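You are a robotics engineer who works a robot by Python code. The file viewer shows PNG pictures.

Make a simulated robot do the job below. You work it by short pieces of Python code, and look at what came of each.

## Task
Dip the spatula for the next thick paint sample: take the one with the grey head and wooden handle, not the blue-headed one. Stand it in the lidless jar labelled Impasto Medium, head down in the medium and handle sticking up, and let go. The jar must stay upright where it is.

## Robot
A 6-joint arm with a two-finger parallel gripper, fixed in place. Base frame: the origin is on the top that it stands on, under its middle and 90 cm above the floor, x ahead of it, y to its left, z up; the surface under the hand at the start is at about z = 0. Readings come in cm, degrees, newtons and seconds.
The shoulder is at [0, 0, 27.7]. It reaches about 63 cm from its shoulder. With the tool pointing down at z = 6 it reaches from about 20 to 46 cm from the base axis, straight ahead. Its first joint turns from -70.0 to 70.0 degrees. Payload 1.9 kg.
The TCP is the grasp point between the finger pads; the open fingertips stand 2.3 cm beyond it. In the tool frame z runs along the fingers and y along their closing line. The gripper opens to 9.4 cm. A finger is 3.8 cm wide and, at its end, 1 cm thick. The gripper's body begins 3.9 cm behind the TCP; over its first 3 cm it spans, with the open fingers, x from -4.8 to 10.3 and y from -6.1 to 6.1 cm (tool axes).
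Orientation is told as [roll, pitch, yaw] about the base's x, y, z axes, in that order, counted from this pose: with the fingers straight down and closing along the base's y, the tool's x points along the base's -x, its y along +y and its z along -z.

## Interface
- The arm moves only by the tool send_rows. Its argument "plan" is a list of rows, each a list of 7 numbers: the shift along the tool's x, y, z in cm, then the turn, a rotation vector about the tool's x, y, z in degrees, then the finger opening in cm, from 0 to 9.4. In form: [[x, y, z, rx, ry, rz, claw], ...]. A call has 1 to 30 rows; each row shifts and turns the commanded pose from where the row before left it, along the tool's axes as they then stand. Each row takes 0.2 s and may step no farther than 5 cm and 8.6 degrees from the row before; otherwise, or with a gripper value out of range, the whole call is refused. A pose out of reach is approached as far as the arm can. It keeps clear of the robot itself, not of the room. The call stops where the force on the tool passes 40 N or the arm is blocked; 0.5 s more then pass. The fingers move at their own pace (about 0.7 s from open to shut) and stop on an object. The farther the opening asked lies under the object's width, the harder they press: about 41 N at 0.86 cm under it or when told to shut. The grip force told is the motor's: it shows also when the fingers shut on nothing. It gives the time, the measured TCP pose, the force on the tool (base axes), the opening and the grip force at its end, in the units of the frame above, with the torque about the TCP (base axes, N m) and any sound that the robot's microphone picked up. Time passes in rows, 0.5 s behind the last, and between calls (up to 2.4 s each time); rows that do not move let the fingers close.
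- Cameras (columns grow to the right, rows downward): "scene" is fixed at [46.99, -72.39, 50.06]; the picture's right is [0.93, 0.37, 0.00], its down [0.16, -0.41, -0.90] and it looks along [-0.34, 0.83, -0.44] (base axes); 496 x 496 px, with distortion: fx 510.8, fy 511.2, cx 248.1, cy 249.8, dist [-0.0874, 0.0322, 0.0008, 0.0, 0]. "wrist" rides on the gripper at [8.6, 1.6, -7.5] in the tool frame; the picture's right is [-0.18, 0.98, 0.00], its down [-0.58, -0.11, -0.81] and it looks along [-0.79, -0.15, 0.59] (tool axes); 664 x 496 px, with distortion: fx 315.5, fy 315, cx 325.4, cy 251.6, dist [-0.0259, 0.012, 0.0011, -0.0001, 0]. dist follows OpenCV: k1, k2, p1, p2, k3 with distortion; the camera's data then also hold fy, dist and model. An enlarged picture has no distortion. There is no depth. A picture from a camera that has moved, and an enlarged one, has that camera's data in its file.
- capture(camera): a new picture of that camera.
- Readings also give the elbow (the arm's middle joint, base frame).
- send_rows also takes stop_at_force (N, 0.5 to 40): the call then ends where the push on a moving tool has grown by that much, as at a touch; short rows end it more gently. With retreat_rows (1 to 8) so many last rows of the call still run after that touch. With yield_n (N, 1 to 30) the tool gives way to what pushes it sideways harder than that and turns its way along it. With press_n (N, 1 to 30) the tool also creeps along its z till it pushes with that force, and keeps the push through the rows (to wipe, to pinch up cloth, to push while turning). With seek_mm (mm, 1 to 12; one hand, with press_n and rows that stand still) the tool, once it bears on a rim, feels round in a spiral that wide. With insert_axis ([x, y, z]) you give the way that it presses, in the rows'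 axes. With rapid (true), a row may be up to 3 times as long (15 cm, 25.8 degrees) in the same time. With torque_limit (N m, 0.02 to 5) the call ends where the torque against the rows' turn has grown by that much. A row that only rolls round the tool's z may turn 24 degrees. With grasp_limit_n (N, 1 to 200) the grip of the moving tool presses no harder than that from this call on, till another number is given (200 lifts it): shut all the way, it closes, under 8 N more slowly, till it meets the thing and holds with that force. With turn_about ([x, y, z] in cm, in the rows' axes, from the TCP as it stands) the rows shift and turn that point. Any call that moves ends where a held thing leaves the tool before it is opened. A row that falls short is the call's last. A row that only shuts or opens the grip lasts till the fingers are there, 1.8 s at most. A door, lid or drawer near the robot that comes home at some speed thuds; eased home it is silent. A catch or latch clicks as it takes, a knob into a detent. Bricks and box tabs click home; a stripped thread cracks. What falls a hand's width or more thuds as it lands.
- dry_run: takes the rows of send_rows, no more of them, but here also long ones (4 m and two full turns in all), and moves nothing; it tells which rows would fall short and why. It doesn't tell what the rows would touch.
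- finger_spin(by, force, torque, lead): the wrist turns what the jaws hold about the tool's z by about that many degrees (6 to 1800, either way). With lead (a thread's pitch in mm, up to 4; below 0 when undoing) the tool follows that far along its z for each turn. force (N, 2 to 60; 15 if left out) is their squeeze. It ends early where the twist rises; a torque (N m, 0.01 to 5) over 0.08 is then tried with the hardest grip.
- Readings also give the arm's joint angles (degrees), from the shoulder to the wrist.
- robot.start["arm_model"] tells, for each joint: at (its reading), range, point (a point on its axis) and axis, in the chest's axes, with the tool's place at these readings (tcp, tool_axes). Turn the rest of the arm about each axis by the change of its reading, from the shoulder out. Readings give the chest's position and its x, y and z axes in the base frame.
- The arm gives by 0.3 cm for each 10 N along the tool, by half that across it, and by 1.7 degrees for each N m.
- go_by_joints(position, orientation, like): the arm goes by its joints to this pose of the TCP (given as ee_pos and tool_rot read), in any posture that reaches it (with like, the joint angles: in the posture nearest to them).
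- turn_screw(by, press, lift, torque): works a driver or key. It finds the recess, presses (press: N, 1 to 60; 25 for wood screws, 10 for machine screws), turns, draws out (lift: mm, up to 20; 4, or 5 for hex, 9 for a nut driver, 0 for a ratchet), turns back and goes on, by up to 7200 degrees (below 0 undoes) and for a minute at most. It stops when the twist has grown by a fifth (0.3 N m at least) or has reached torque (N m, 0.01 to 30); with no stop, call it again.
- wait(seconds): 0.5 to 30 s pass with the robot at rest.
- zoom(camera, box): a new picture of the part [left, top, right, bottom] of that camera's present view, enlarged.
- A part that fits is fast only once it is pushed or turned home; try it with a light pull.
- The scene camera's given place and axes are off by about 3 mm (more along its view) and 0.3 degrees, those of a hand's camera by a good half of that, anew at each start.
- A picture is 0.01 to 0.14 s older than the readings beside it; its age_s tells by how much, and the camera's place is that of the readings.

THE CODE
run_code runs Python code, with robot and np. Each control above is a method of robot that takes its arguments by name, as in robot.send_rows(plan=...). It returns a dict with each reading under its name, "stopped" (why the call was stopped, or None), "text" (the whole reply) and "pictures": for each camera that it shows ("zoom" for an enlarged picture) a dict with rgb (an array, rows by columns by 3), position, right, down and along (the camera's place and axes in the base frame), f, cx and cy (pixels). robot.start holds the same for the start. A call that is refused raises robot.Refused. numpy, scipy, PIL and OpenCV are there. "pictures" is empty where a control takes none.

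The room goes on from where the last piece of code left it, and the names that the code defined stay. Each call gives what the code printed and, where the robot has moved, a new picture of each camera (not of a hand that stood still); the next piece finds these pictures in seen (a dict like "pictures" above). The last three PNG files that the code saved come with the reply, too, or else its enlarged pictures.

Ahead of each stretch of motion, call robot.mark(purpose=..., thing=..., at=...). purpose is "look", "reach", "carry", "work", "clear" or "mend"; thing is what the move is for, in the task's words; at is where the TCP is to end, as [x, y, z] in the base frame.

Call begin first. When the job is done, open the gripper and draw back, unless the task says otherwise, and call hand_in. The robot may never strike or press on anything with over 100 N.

Request:
begin()

```text
The code runs in /workdir/runs/start0.
time: 0.0
ee_pos: [16.52, -21.98, 35.82]
tool_rot: [-0.3, -0.1, 0.0]
force: [-0.5, -1.0, -0.6]
wrist_torque: [0.0, 0.01, 0.03]
width: 9.4
finger_force: 0.0
joint angles: [52.9, 10.5, 0.0, 86.4, -30.7, 99.7, -83.6]
elbow: [4.42, -5.65, 52.46]
chest position: [0.02, 0.15, 27.8]
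chest axes: [[1.0, -0.0002, 0.0], [0.0002, 1.0, 0.0], [0.0, 0.0, 1.0]]
at 0 s; pictures: scene, wrist
```

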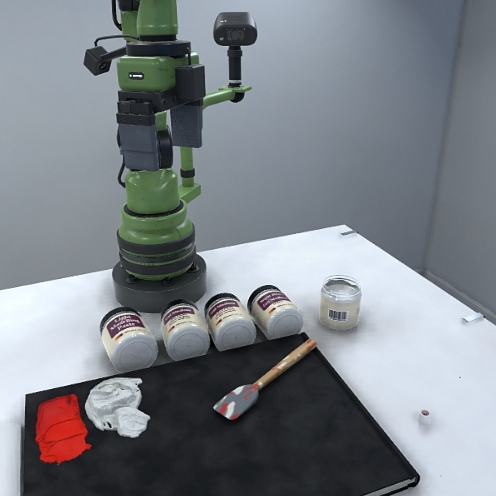

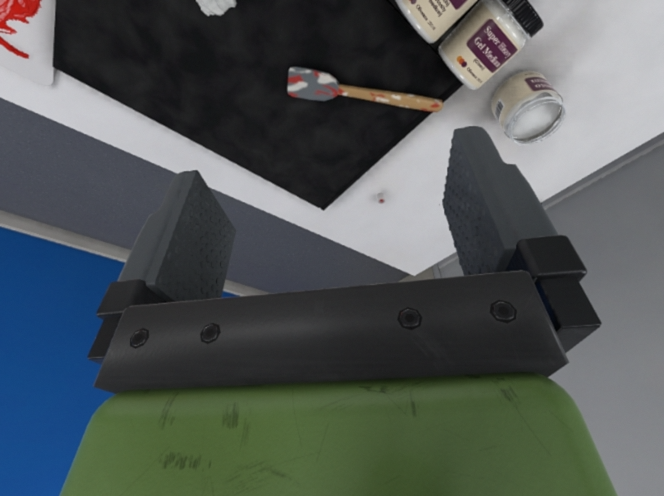

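```python
import pprint
s=robot.start
for k,v in s.items():
    if k!='pictures': print(k, v)
for c,p in s['pictures'].items():
    print(c,{k:v for k,v in p.items() if k!='rgb'})
z1=robot.zoom(camera='scene',box=[200,320,330,450])
z2=robot.zoom(camera='scene',box=[295,260,385,350])
z3=robot.zoom(camera='wrist',box=[470,50,590,160])
print(z1['text'])
```

```text
stopped None
text time: 0.0
ee_pos: [16.52, -21.98, 35.82]
tool_rot: [-0.3, -0.1, 0.0]
force: [-0.5, -1.0, -0.6]
wrist_torque: [0.0, 0.01, 0.03]
width: 9.4
finger_force: 0.0
joint angles: [52.9, 10.5, 0.0, 86.4, -30.7, 99.7, -83.6]
elbow: [4.42, -5.65, 52.46]
chest position: [0.02, 0.15, 27.8]
chest axes: [[1.0, -0.0002, 0.0], [0.0002, 1.0, 0.0], [0.0, 0.0, 1.0]]
time 0.0
ee_pos [16.52, -21.98, 35.82]
tool_rot [-0.3, -0.1, 0.0]
force [-0.5, -1.0, -0.6]
wrist_torque [0.0, 0.01, 0.03]
width 9.4
finger_force 0.0
joint angles [52.9, 10.5, 0.0, 86.4, -30.7, 99.7, -83.6]
elbow [4.42, -5.65, 52.46]
chest position [0.02, 0.15, 27.8]
chest axes [[1.0, -0.0002, 0.0], [0.0002, 1.0, 0.0], [0.0, 0.0, 1.0]]
arm_model {'at': [52.94, 10.46, 0.0, 86.44, -30.68, 99.71, -83.59], 'range': [[-68.0, 68.0], [-84.0, 118.0], [0.0, 0.0], [2.0, 147.0], [-164.0, 164.0], [-164.0, 164.0], [-172.0, 172.0]], 'point': [[0.0, 0.0, -10.7], [0.0, 0.0, 0.0], [0.85, -1.12, 7.6], [4.26, -5.64, 24.89], [8.31, -11.01, 26.53], [16.55, -21.91, 24.87], [16.56, -21.93, 18.87]], 'axis': [[0.0, 0.0, -1.0], [0.798, 0.6026, 0.0], [0.0, 0.0, 0.0], [0.798, 0.6026, 0.0], [0.5983, -0.7922, -0.1202], [0.8615, 0.0949, -0.4988], [0.0019, -0.0029, -1.0]], 'slides': [False, False, False, False, False, False, False], 'tcp': [16.58, -21.96, 8.17], 'tool_axes': [[-1.0, 0.0003, -0.0019], [0.0003, 1.0, -0.0029], [0.0019, -0.0029, -1.0]]}
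scene {'position': array([ 46.99, -72.39,  50.06]), 'right': array([0.9277, 0.3733, 0.    ]), 'down': array([ 0.1646, -0.4089, -0.8976]), 'along': array([-0.3351,  0.8327, -0.4408]), 'f': 510.8, 'cx': 248.1, 'cy': 249.8, 'fy': 511.2, 'dist': array([-0.0874,  0.0322,  0.0008,  0.    ,  0.    ]), 'model': 'radial', 'age_s': 0.126}
wrist {'position': array([  7.87, -20.38,  43.33]), 'right': array([ 1.849e-01,  9.827e-01, -4.000e-04]), 'down': array([ 0.5797, -0.1088,  0.8075]), 'along': array([ 0.7935, -0.1497, -0.5898]), 'f': 315.5, 'cx': 325.4, 'cy': 251.6, 'fy': 315.0, 'dist': array([-0.0259,  0.012 ,  0.0011, -0.0001,  0.    ]), 'model': 'radial', 'age_s': 0.025}
3.74 times; it has an f, cx and cy of its own
at 0 s; pictures: 002_zoom.png, 003_zoom.png, 004_zoom.png
```

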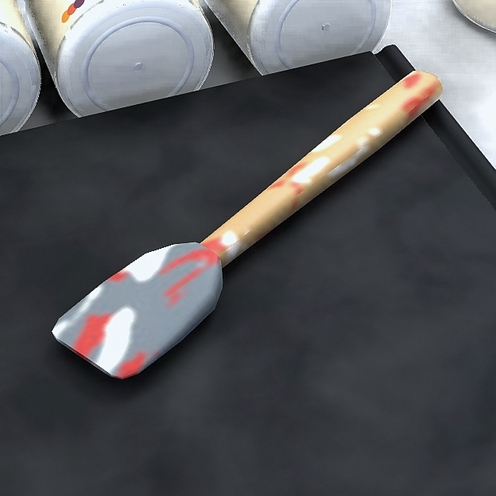

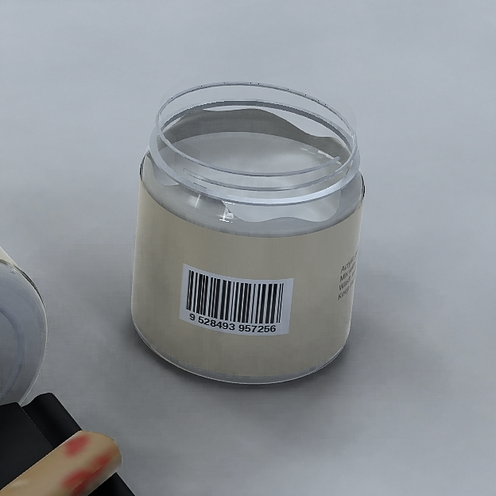

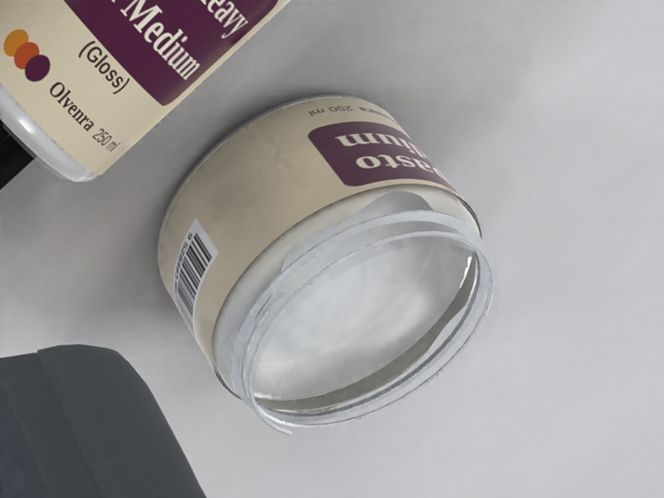

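```python
z4=robot.zoom(camera='wrist',box=[275,20,455,155])
z5=robot.zoom(camera='scene',box=[0,240,256,496])
z6=robot.zoom(camera='scene',box=[240,240,496,496])
for z in (z1,z2,z3,z4,z5,z6):
    print({k:v for k,v in z['pictures']['zoom'].items() if k!='rgb'}, z['pictures']['zoom']['rgb'].shape)
```

```text
{'position': array([ 46.99, -72.39,  50.06]), 'right': array([0.9277, 0.3733, 0.    ]), 'down': array([ 0.1646, -0.4089, -0.8976]), 'along': array([-0.3351,  0.8327, -0.4408]), 'f': 1910.3, 'cx': 183.6, 'cy': -263.0, 'age_s': 0.126} (496, 496, 3)
{'position': array([ 46.99, -72.39,  50.06]), 'right': array([0.9277, 0.3733, 0.    ]), 'down': array([ 0.1646, -0.4089, -0.8976]), 'along': array([-0.3351,  0.8327, -0.4408]), 'f': 2777.8, 'cx': -255.4, 'cy': -54.5, 'age_s': 0.126} (496, 496, 3)
{'position': array([  7.87, -20.38,  43.33]), 'right': array([ 1.849e-01,  9.827e-01, -4.000e-04]), 'down': array([ 0.5797, -0.1088,  0.8075]), 'along': array([ 0.7935, -0.1497, -0.5898]), 'f': 1389.9, 'cx': -581.3, 'cy': 905.4, 'age_s': 0.025} (498, 664, 3)
{'position': array([  7.87, -20.38,  43.33]), 'right': array([ 1.849e-01,  9.827e-01, -4.000e-04]), 'down': array([ 0.5797, -0.1088,  0.8075]), 'along': array([ 0.7935, -0.1497, -0.5898]), 'f': 1135.1, 'cx': 187.0, 'cy': 847.5, 'age_s': 0.025} (498, 664, 3)
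{'position': array([ 46.99, -72.39,  50.06]), 'right': array([0.9277, 0.3733, 0.    ]), 'down': array([ 0.1646, -0.4089, -0.8976]), 'along': array([-0.3351,  0.8327, -0.4408]), 'f': 955.4, 'cx': 480.9, 'cy': 19.1, 'age_s': 0.126} (496, 496, 3)
{'position': array([ 46.99, -72.39,  50.06]), 'right': array([0.9277, 0.3733, 0.    ]), 'down': array([ 0.1646, -0.4089, -0.8976]), 'along': array([-0.3351,  0.8327, -0.4408]), 'f': 955.4, 'cx': 15.4, 'cy': 19.1, 'age_s': 0.126} (496, 496, 3)
at 0 s; pictures: 005_zoom.png, 006_zoom.png, 007_zoom.png
```

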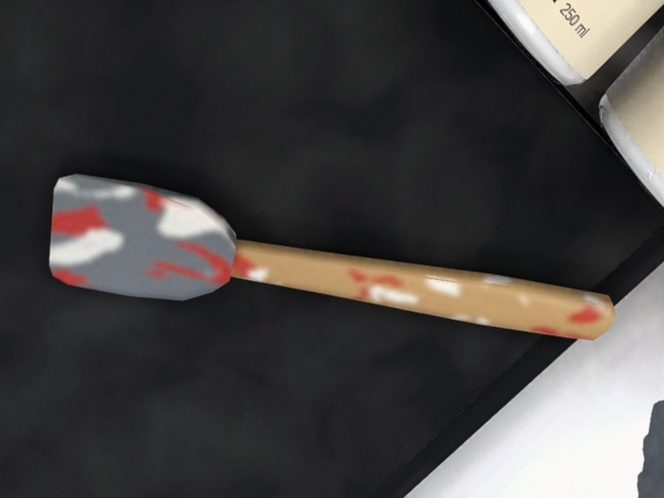

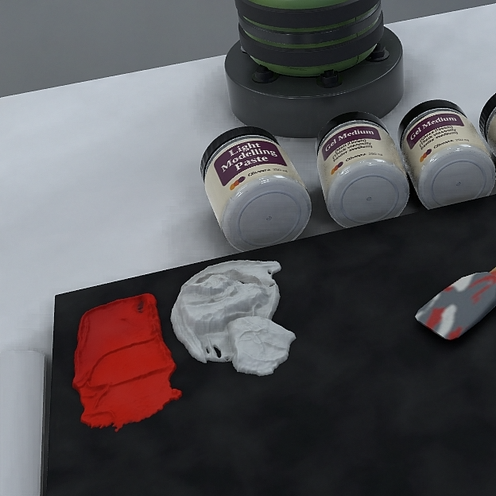

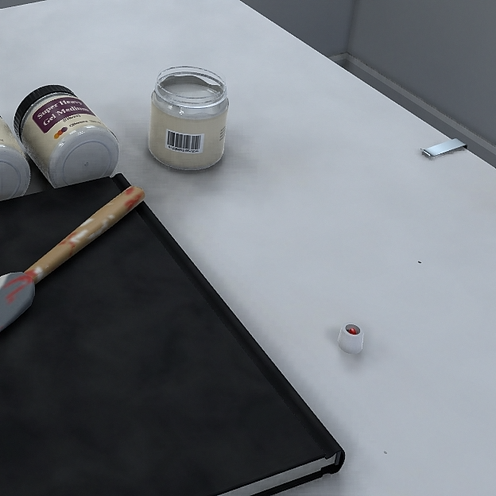

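```python
import cv2
from scipy.spatial.transform import Rotation as Rot
def P(z): return z['pictures']['zoom']
def ray(p,uv):
    x=(uv[0]-p['cx'])/p['f']; y=(uv[1]-p['cy'])/p.get('fy',p['f'])
    if p.get('dist') is not None:
        K=np.array([[p['f'],0,p['cx']],[0,p['fy'],p['cy']],[0,0,1]])
        x,y=cv2.undistortPoints(np.array([[uv]],float),K,np.array(p['dist']))[0,0]
    d=p['along']+x*p['right']+y*p['down']
    return np.array(p['position'],float), d/np.linalg.norm(d)
def tri(*obs):
    A=np.zeros((3,3));b=np.zeros(3);R=[]
    for p,uv in obs:
        o,d=ray(p,uv);M=np.eye(3)-np.outer(d,d);A+=M;b+=M@o;R.append((o,M))
    X=np.linalg.solve(A,b)
    return X.round(2),[round(np.linalg.norm(M@(X-o)),2) for o,M in R]
def onz(p,uv,z):
    o,d=ray(p,uv);return o+d*(z-o[2])/d[2]
def proj(p,X):
    X=np.atleast_2d(X)-p['position']
    x=X@p['right']/(X@p['along']);y=X@p['down']/(X@p['along'])
    if p.get('dist') is not None:
        k1,k2,p1,p2,k3=p['dist'];r=x*x+y*y;c=1+k1*r+k2*r*r+k3*r**3
        x,y=x*c+2*p1*x*y+p2*(r+2*x*x),y*c+p1*(r+2*y*y)+2*p2*x*y
    return np.c_[x*p['f']+p['cx'],y*p.get('fy',p['f'])+p['cy']]
for n,a,b in [('handle end',(433,80),(613,317)),('neck',(211,251),(235,258)),('tipL',(53,331),(56,182)),('tipR',(120,378),(52,277)),('red spot',(412,104),(585,318)),('white neck',(229,239),(258,273)),('white mid',(310,170),(395,294)),('white dot',(374,132),(523,300))]:
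    print(n,tri((P(z1),a),(P(z4),b)))
S=s['pictures']
print('book corner',tri((P(z6),(340,452)),(S['wrist'],(324,209))))
print('cap',tri((P(z6),(352,330)),(S['wrist'],(381,200))))
print('jar top',tri((P(z2),(256,130)),(P(z3),(368,330))))
```

```text
handle end (array([32.56, -9.12,  2.95]), [np.float64(0.02), np.float64(0.02)])
neck (array([ 27.86, -22.39,   3.14]), [np.float64(0.07), np.float64(0.07)])
tipL (array([ 24.28, -27.94,   2.99]), [np.float64(0.01), np.float64(0.01)])
tipR (array([ 27.3 , -29.  ,   2.96]), [np.float64(0.05), np.float64(0.05)])
red spot (array([ 32.27, -10.28,   2.69]), [np.float64(0.33), np.float64(0.33)])
white neck (array([ 28.36, -21.71,   3.34]), [np.float64(0.0), np.float64(0.0)])
white mid (array([ 29.91, -17.02,   3.46]), [np.float64(0.04), np.float64(0.04)])
white dot (array([ 31.3 , -12.49,   2.54]), [np.float64(0.27), np.float64(0.27)])
book corner (array([ 50.06, -28.59,   2.07]), [np.float64(0.04), np.float64(0.04)])
cap (array([ 49.9 , -17.93,   1.92]), [np.float64(0.11), np.float64(0.11)])
jar top (array([34.03,  1.42,  7.79]), [np.float64(0.02), np.float64(0.02)])
at 0 s; pictures: none, as the robot has not moved
```

```python
from PIL import Image, ImageDraw
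def circ(c,r,n=80):
    t=np.linspace(0,2*np.pi,n);return np.c_[c[0]+r*np.cos(t),c[1]+r*np.sin(t),np.full(n,c[2])]
def overlay(p,curves,name,scale=2,dots=True):
    im=Image.fromarray(p['rgb']).resize((p['rgb'].shape[1]*scale,p['rgb'].shape[0]*scale),Image.BICUBIC);d=ImageDraw.Draw(im)
    cols=['red','lime','blue','magenta','yellow','cyan']
    for i,c in enumerate(curves):
        for u,v in (proj(p,c)+.5)*scale-.5:
            d.ellipse([u-1,v-1,u+1,v+1],fill=cols[i%6])
    im.save(name)
cs=[circ([34.03,1.42,7.6],3.2),circ([34.03,1.42,0.3],3.7),circ([34.03,1.42,5.6],3.7)]
overlay(P(z2),cs,'a.png');overlay(P(z3),cs,'b.png')
```

```text
at 0 s; pictures: a.png, b.png
```

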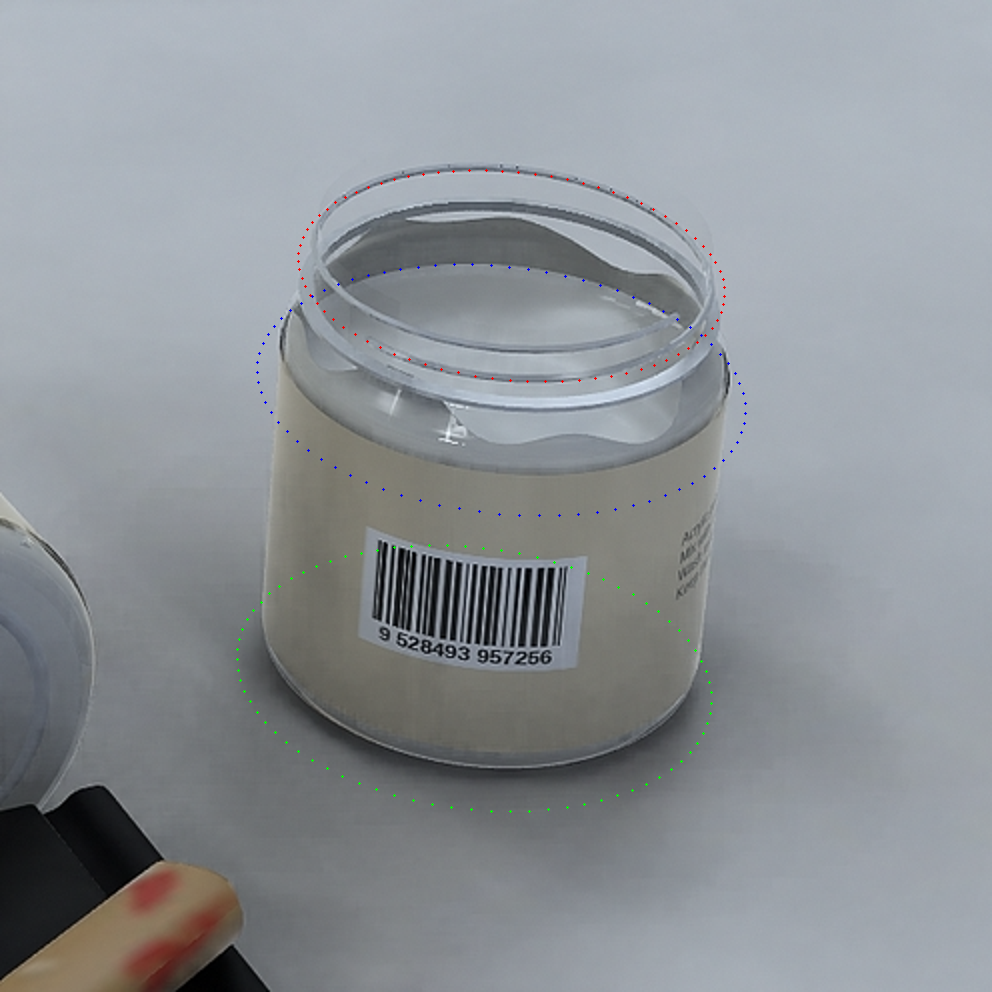

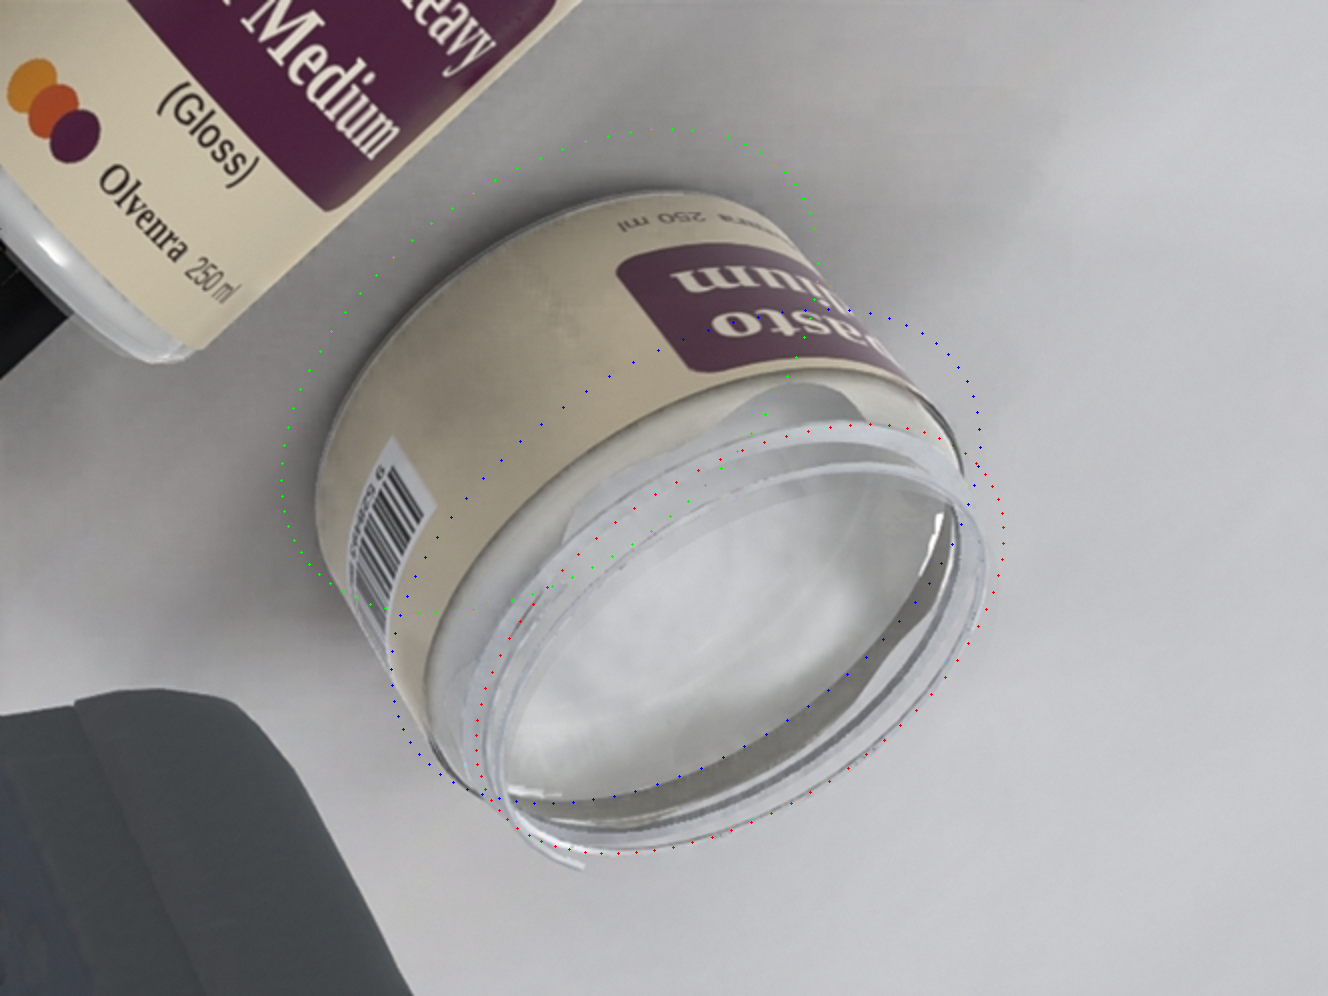

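```python
from scipy.optimize import least_squares
obs=[(P(z2),0,[(310,412),(400,453),(500,472),(600,468),(680,440),(720,402)]),
(P(z2),1,[(266,650),(300,700),(380,745),(450,763),(520,769),(600,757),(670,720),(695,677)]),
(P(z3),0,[(425,690),(450,595),(500,520),(600,440),(700,392),(800,368),(880,378),(940,420)]),
(P(z3),1,[(316,500),(335,420),(400,325),(500,245),(600,200),(680,190),(750,205)])]
def res(x):
    r=[]
    for p,k,pts in obs:
        for u in pts:
            X=onz(p,np.array(u)/2,x[3+k]);r.append(np.hypot(*(X[:2]-x[:2]))-x[2])
    return r
f=least_squares(res,[34,1.4,3.4,5.5,0.3]);print(f.x,np.round(f.fun,2))
c=f.x
cs=[circ([c[0],c[1],8.0],3.05),circ([c[0],c[1],c[4]],c[2]),circ([c[0],c[1],c[3]],c[2])]
overlay(P(z2),cs,'a.png');overlay(P(z3),cs,'b.png')
```

```text
[34.10500675  1.32662995  3.28756996  6.09809257  0.89650449] [ 0.24  0.04 -0.05 -0.09 -0.09 -0.02  0.08  0.08  0.05  0.03  0.05  0.03
  0.03  0.06  0.    0.02  0.06 -0.02 -0.05 -0.01  0.    0.05 -0.03 -0.08
 -0.14 -0.16 -0.1  -0.05  0.05]
at 0 s; pictures: a.png, b.png
```

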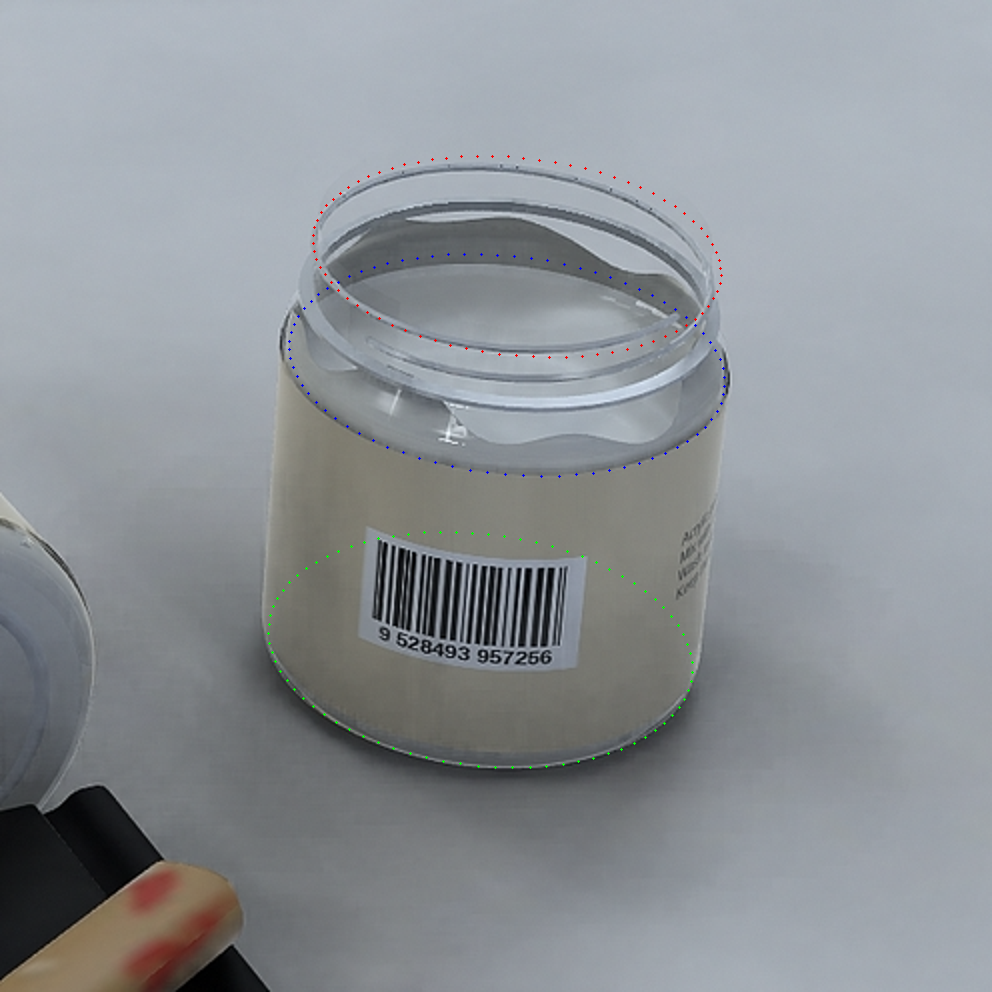

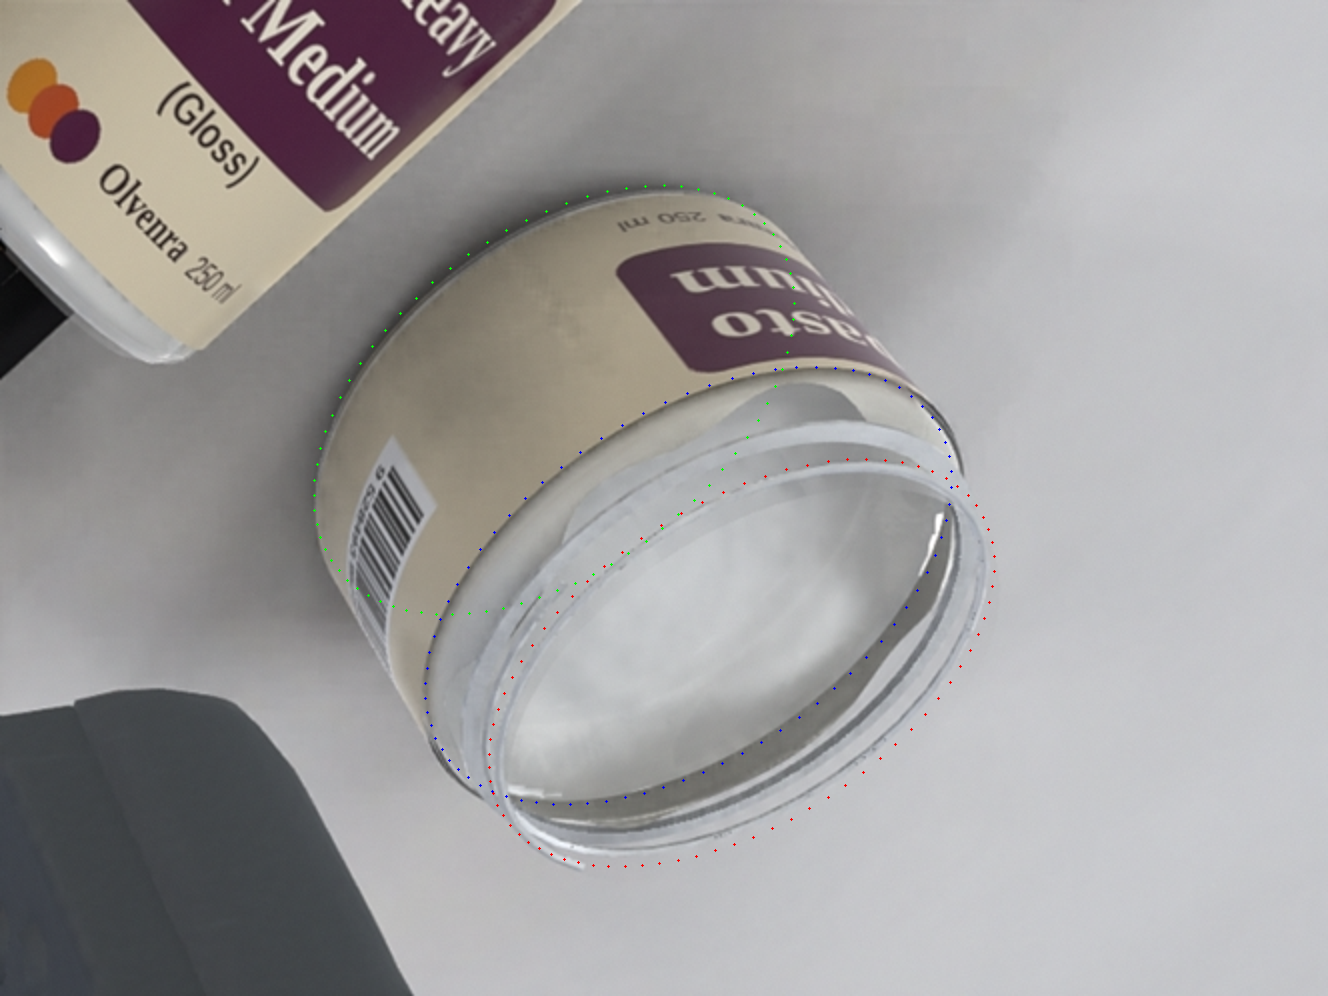

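```python
R0=np.diag([-1.,1,-1])
def Rof(rpy): return Rot.from_euler('xyz',rpy,degrees=True).as_matrix()@R0
def rpy(R): return Rot.from_matrix(R@R0.T).as_euler('xyz',degrees=True)
def pose(r): return np.array(r['ee_pos'],float),Rof(r['tool_rot'])
def rows_from(p,R,poses):
    out=[]
    for q,Q,w in poses:
        out.append([*(R.T@(q-p)),*Rot.from_matrix(R.T@Q).as_rotvec(degrees=True),w]);p,R=q,Q
    return [[float(x) for x in r] for r in out]
def slerp(Ra,Rb,t): return Ra@Rot.from_rotvec(t*Rot.from_matrix(Ra.T@Rb).as_rotvec()).as_matrix()
# handle edges in the wrist zoom at z=2.9
for a,b in [((240,240),(238,276)),((400,263),(396,306)),((500,277),(494,324)),((590,293),(584,338))]:
    A=onz(P(z4),a,2.9);B=onz(P(z4),b,2.9);print(((A+B)/2).round(2),np.linalg.norm(A-B).round(2))
print('head w',np.linalg.norm(onz(P(z4),(150,186),2.9)-onz(P(z4),(140,297),2.9)))
print('book near corner',tri((P(z1),(372,53)),(P(z3),(10,125))))
print('jar4 bottom',onz(P(z1),(324,28),3.6), 'jar3',onz(P(z1),(138,66),3.6))
u=np.array([0.330,0.944,0]);u/=np.linalg.norm(u)
Rg=np.c_[u,np.cross([0,0,-1],u),[0,0,-1]];print(rpy(Rg))
G=np.array([30.8,-14.1,4.7])
Rf=np.c_[[0,0,1],np.cross(u,[0,0,1]),u];print(rpy(Rf))
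J=np.array([34.05,1.35,0])
p0,Rs=pose(s)
pl=[(G+[0,0,8],Rg,4.5),(G,Rg,4.5),(G+[0,0,6],Rg,0),(np.array([32,-8,21.]),slerp(Rg,Rf,.5),0),(J-1.7*u+[0,0,26.5],Rf,0),(J-1.7*u+[0,0,15.5],Rf,0),(J-9*u+[0,0,17],Rf,6)]
print(robot.dry_run(plan=rows_from(p0,Rs,pl))['text'])
za=robot.zoom(camera='scene',box=[250,320,335,405])
zb=robot.zoom(camera='wrist',box=[0,0,260,195])
```

```text
[ 27.95 -22.31   2.9 ] 1.26
[ 29.94 -16.83   2.9 ] 1.56
[ 31.2  -13.32   2.9 ] 1.75
[ 32.39 -10.04   2.9 ] 1.73
head w 3.8270931608293632
book near corner (array([29.42, -7.39,  2.26]), [np.float64(0.03), np.float64(0.03)])
jar4 bottom [27.53475058 -8.2066892   3.6       ] jar3 [ 21.32518112 -13.6024807    3.6       ]
[   0.            0.         -109.26841497]
solution.py:74: UserWarning: Gimbal lock detected. Setting third angle to zero since it is not possible to uniquely determine all angles.
[109.26841497  90.           0.        ]
every row is in reach
at 0 s; pictures: scene, wrist, 009_zoom.png, 010_zoom.png
```

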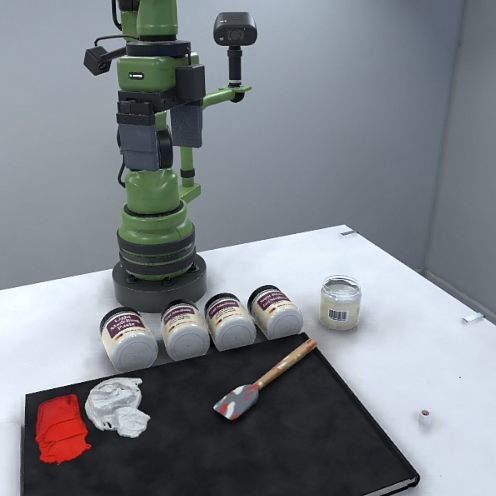

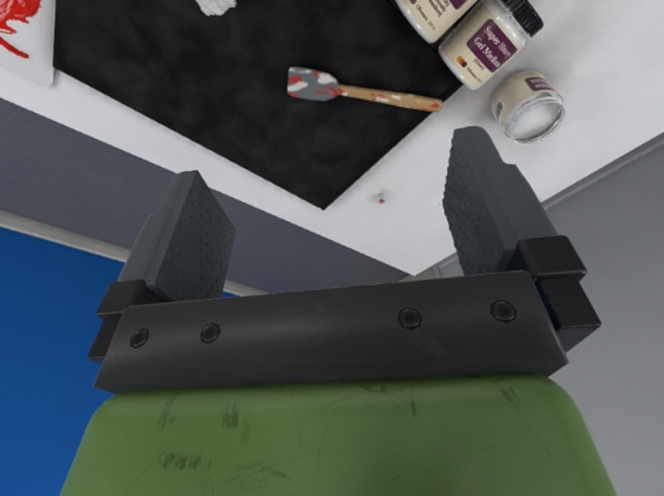

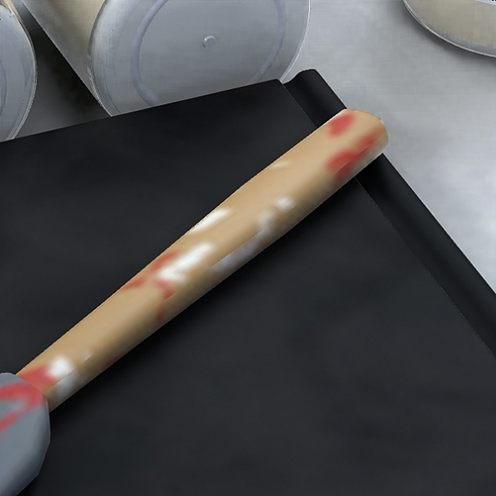

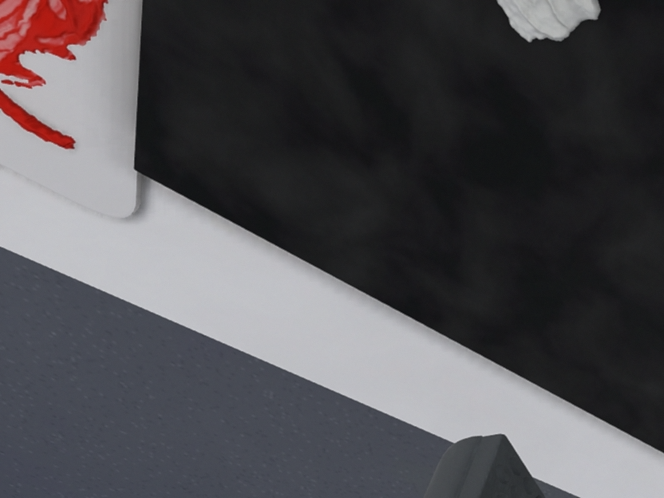

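```python
u=np.array([0.340,0.940,0]);u/=np.linalg.norm(u)
Rg=np.c_[u,np.cross([0,0,-1],u),[0,0,-1]]
G=np.array([30.85,-14.3,4.7])
H=G+[0,0,6]
ss=lambda t:t*t*(3-2*t)
N=20;pl=[]
C=np.array([H[0],H[1],27.])
for i in range(1,N+1):
    t=ss(i/N)
    pl.append(((1-t)**2*p0+2*t*(1-t)*C+t*t*H,slerp(Rs,Rg,t),9.4 if i<8 else 4.5))
robot.mark(purpose='reach',thing='spatula with the grey head and wooden handle',at=G.tolist())
r=robot.send_rows(plan=rows_from(p0,Rs,pl));print(r['text'])
```

```text
time: 4.6
ee_pos: [30.98, -14.12, 10.89]
tool_rot: [-0.2, 0.2, -109.9]
force: [-0.5, 0.4, 0.0]
wrist_torque: [-0.06, 0.0, -0.01]
width: 4.59
finger_force: 0.0
joint angles: [24.7, 48.4, 0.0, 97.9, -9.8, 39.4, 74.8]
elbow: [18.93, -8.49, 42.9]
joints allow a turn about the tool's z of: [90.0, -240.0]
chest position: [0.02, 0.15, 27.8]
chest axes: [[1.0, 0.0, 0.0], [0.0, 1.0, 0.0], [0.0, 0.0, 1.0]]
at 5 s; pictures: scene, wrist
```

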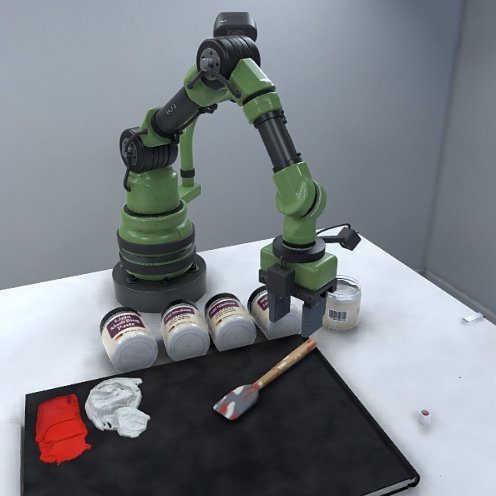

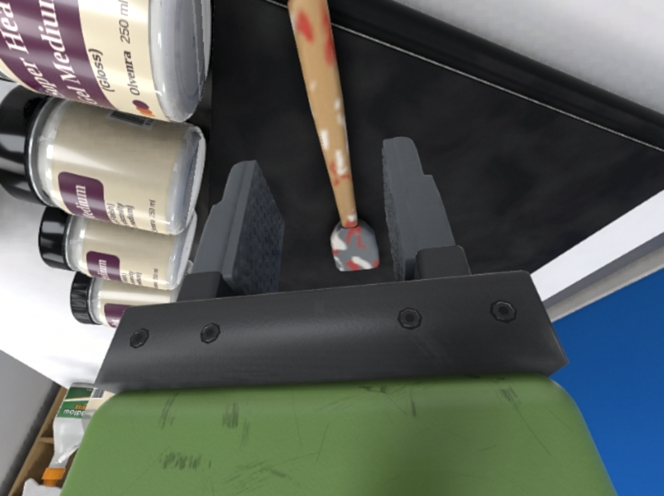

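```python
zc=robot.zoom(camera='wrist',box=[170,0,490,290])
print({k:v for k,v in P(zc).items() if k!='rgb'})
v=np.cross([0,0,-1],u)
line=lambda off,z:np.array([[*(G+t*u+off*v)[:2],z] for t in np.arange(-15,6,0.5)])
overlay(P(zc),[line(0,2.9),line(.85,2.9),line(-.85,2.9)],'a.png')
zd=robot.zoom(camera='scene',box=[240,270,370,400])
Image.fromarray(P(zd)['rgb']).resize((992,992),Image.BICUBIC).save('b.png')
Image.fromarray(P(z4)['rgb']).resize((1328,996),Image.BICUBIC).save('c.png')
```

```text
{'position': array([35.43, -6.62, 18.29]), 'right': array([ 0.8606, -0.5093, -0.0051]), 'down': array([-0.2988, -0.5132,  0.8046]), 'along': array([-0.4124, -0.6909, -0.5938]), 'f': 532.6, 'cx': 323.9, 'cy': 432.7, 'age_s': 0.051}
at 5 s; pictures: a.png, b.png, c.png
```

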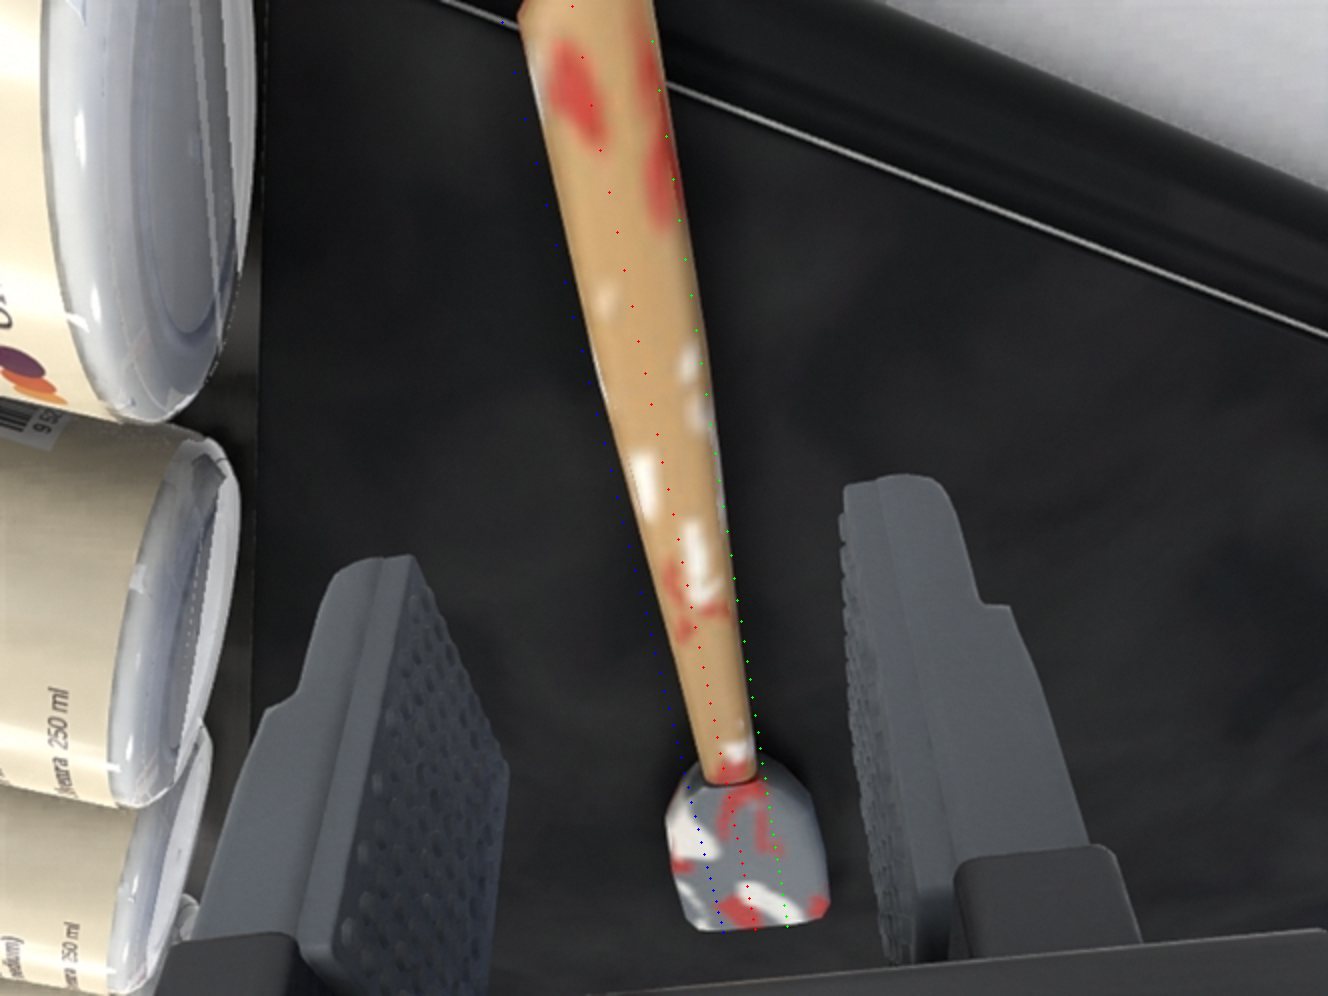

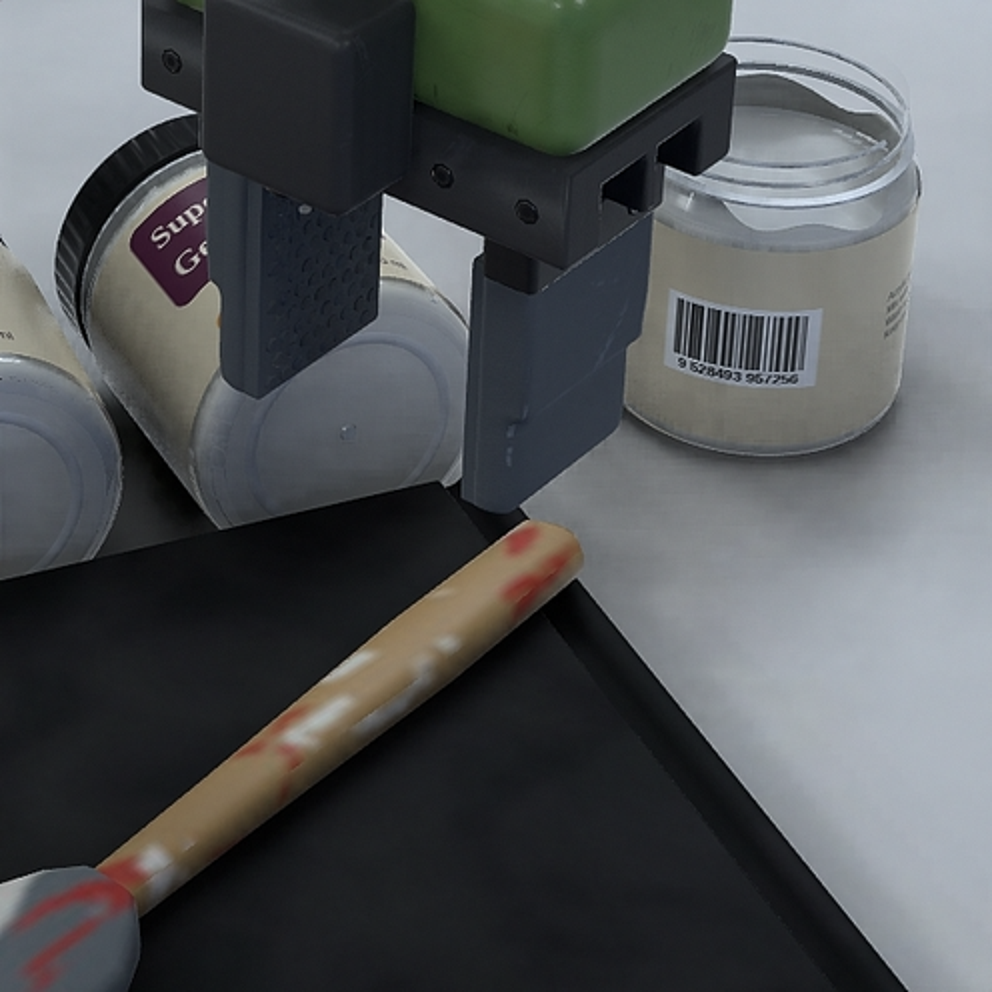

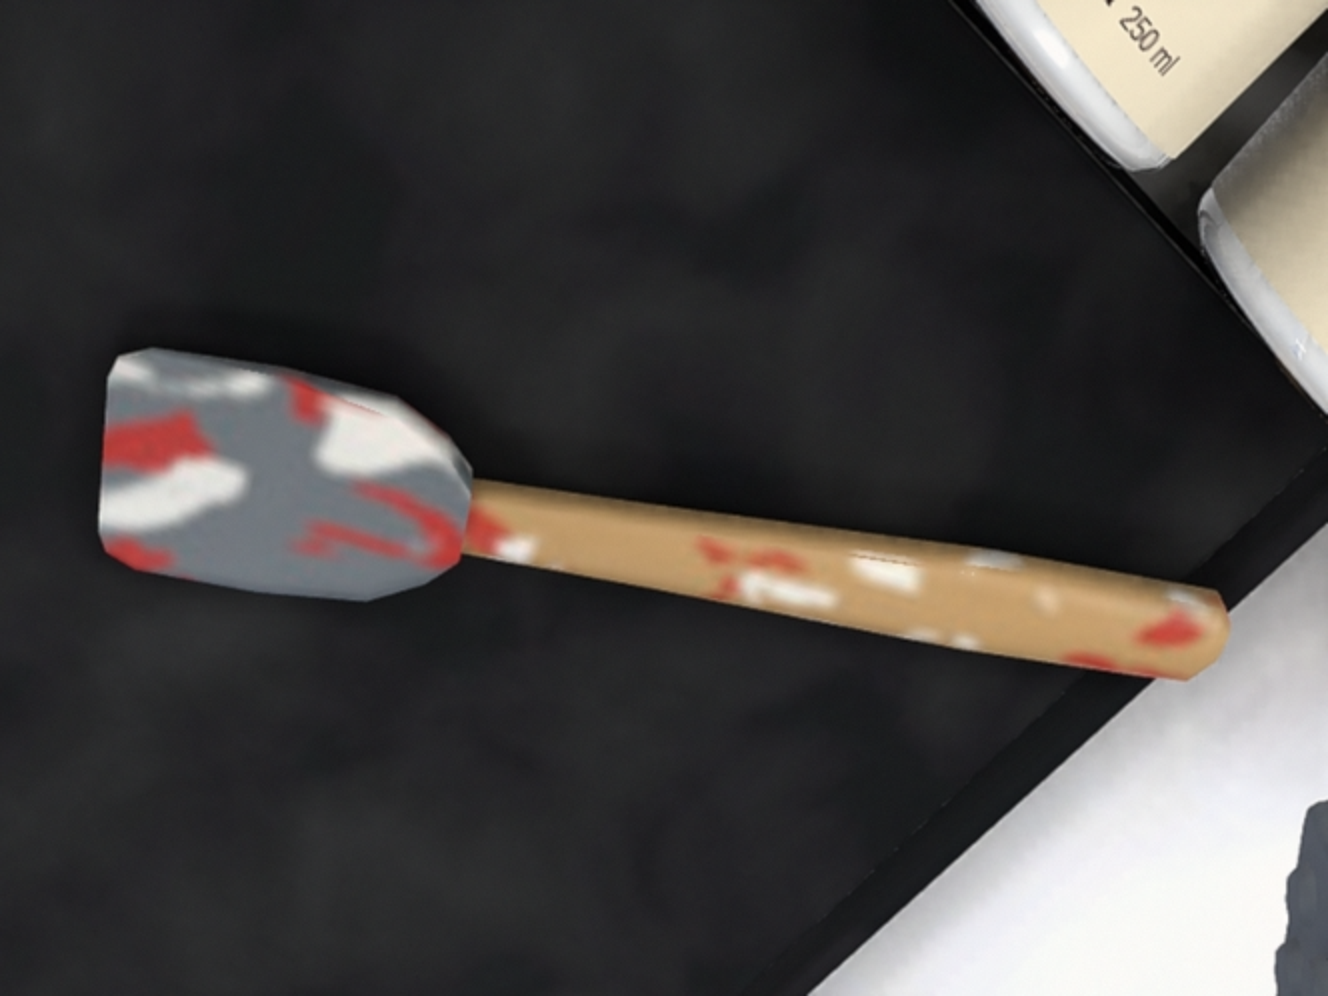

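```python
h=lambda a:(np.array(a)+.5)/2-.5
for n,a,b,c_ in [('red',(577,95),(1170,630),(522,541)),('dot',(606,298),(1047,600),None),('white',(645,485),(885,572),(348,668)),('white2',(697,562),(785,592),(322,717)),('neck',(737,750),(516,548),(152,858))]:
    o=[(P(zc),h(a)),(P(z4),h(b))]
    print(n,tri(*o), tri(*o,(P(zd),h(c_))) if c_ else '')
# book edge facing the jars, in both wrist views and the scene view
for z in (1.9,2.1,2.3):
    A=onz(P(zc),h((268,20)),z);B=onz(P(zc),h((252,700)),z);d=(B-A)/np.linalg.norm(B-A);n=np.cross(d,[0,0,1])
    print(z,[round((onz(P(zd),h(q),z)-A)@n,2) for q in [(0,580),(440,481)]],[round((onz(P(z4),h(q),z)-A)@n,2) for q in [(950,2),(1130,200)]])
```

```text
red (array([ 32.16, -10.24,   3.22]), [np.float64(0.04), np.float64(0.04)]) (array([ 32.06, -10.24,   3.42]), [np.float64(0.16), np.float64(0.04), np.float64(0.14)])
dot (array([ 31.18, -12.46,   3.2 ]), [np.float64(0.03), np.float64(0.03)]) 
white (array([ 30.13, -15.3 ,   3.15]), [np.float64(0.01), np.float64(0.01)]) (array([ 30.04, -15.28,   3.31]), [np.float64(0.15), np.float64(0.04), np.float64(0.15)])
white2 (array([ 30.15, -17.06,   3.16]), [np.float64(0.01), np.float64(0.01)]) (array([ 30.06, -17.  ,   3.38]), [np.float64(0.16), np.float64(0.1), np.float64(0.15)])
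neck (array([ 28.54, -21.74,   3.06]), [np.float64(0.01), np.float64(0.01)]) (array([ 28.45, -21.68,   3.24]), [np.float64(0.17), np.float64(0.05), np.float64(0.16)])
1.9 [np.float64(0.71), np.float64(0.78)] [np.float64(0.07), np.float64(0.05)]
2.1 [np.float64(0.5), np.float64(0.57)] [np.float64(0.13), np.float64(0.11)]
2.3 [np.float64(0.29), np.float64(0.36)] [np.float64(0.2), np.float64(0.18)]
at 5 s; pictures: none, as the robot has not moved
```

```python
p,R=pose(r)
G=np.array([30.98,-14.1,4.62])
pl=[(p+(G-p)*t,slerp(R,Rg,t),w) for t,w in [(.35,4.0),(.7,3.6),(.9,3.6),(1,3.6)]]
robot.mark(purpose='reach',thing='spatula with the grey head and wooden handle',at=G.tolist())
r=robot.send_rows(plan=rows_from(p,R,pl),stop_at_force=4);print(r['text'])
ze=robot.zoom(camera='scene',box=[240,300,340,400])
```

```text
time: 7.7
ee_pos: [30.92, -14.24, 4.7]
tool_rot: [0.1, -0.2, -109.9]
force: [0.4, -0.2, 0.4]
wrist_torque: [0.04, -0.02, 0.02]
width: 3.55
finger_force: 0.0
joint angles: [24.5, 59.5, 0.0, 96.1, -7.6, 28.2, 78.7]
elbow: [21.29, -9.63, 38.69]
joints allow a turn about the tool's z of: [90.0, -250.0]
chest position: [0.02, 0.15, 27.8]
chest axes: [[1.0, 0.0, 0.0], [0.0, 1.0, 0.0], [0.0, 0.0, 1.0]]
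at 8 s; pictures: scene, wrist, 017_zoom.png
```

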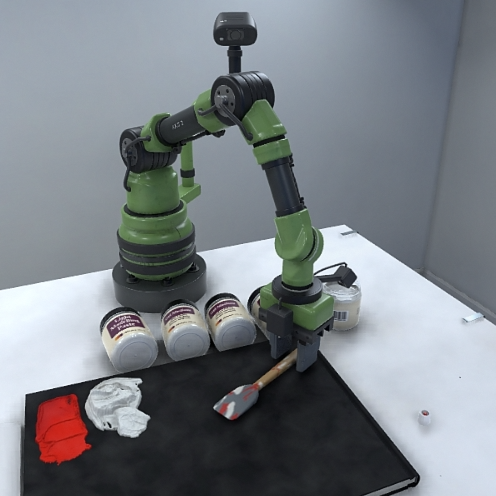

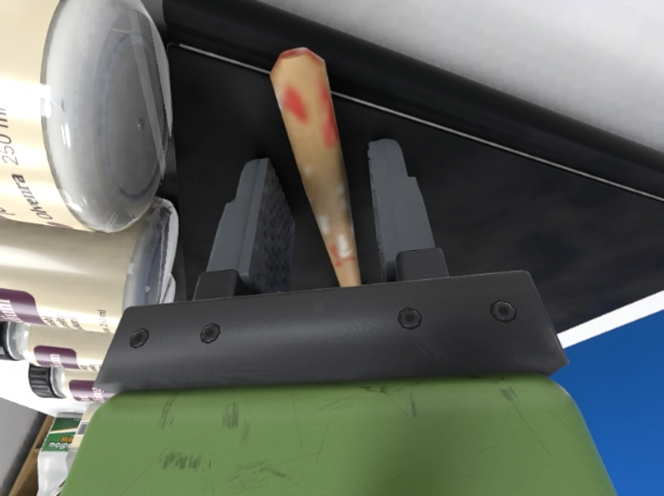

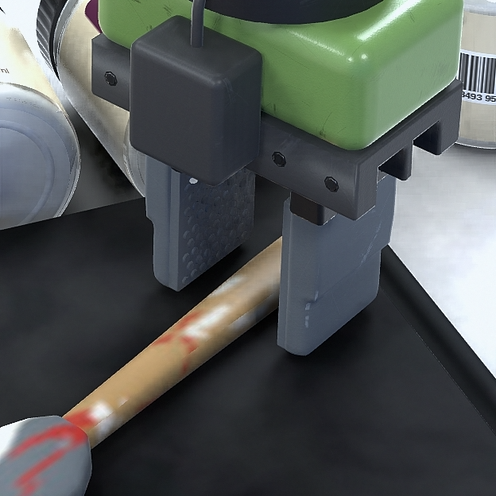

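```python
W=seen['wrist']
for z in (1.6,1.8,2.0,2.2,2.4):
    A=onz(P(zc),h((670,87)),z);B=onz(P(zc),h((1326,334)),z);d=(B-A)/np.linalg.norm(B-A);n=np.cross(d,[0,0,1])
    print(z,[round((onz(W,q,z)-A)@n,2) for q in [(180,45),(335,94),(660,198)]])
print(tri((W,(294,103)),(P(zc),h((577,95))),(P(z4),h((1170,630)))))
zf=robot.zoom(camera='wrist',box=[200,30,460,290])
p,R=pose(r)
tips=[np.array([p+R@[x,sy*1.78,2.3] for x in np.linspace(-1.9,1.9,10)]) for sy in (-1,1)]
overlay(P(zf),tips+[line(.85,2.7),line(-.85,2.7)],'a.png');overlay(P(ze),tips+[line(.85,2.7),line(-.85,2.7)],'b.png')
```

```text
1.6 [np.float64(0.02), np.float64(0.05), np.float64(0.04)]
1.8 [np.float64(-0.02), np.float64(0.01), np.float64(-0.0)]
2.0 [np.float64(-0.05), np.float64(-0.02), np.float64(-0.04)]
2.2 [np.float64(-0.09), np.float64(-0.06), np.float64(-0.07)]
2.4 [np.float64(-0.13), np.float64(-0.1), np.float64(-0.11)]
(array([ 32.18, -10.25,   3.19]), [np.float64(0.04), np.float64(0.04), np.float64(0.05)])
at 8 s; pictures: a.png, b.png
```

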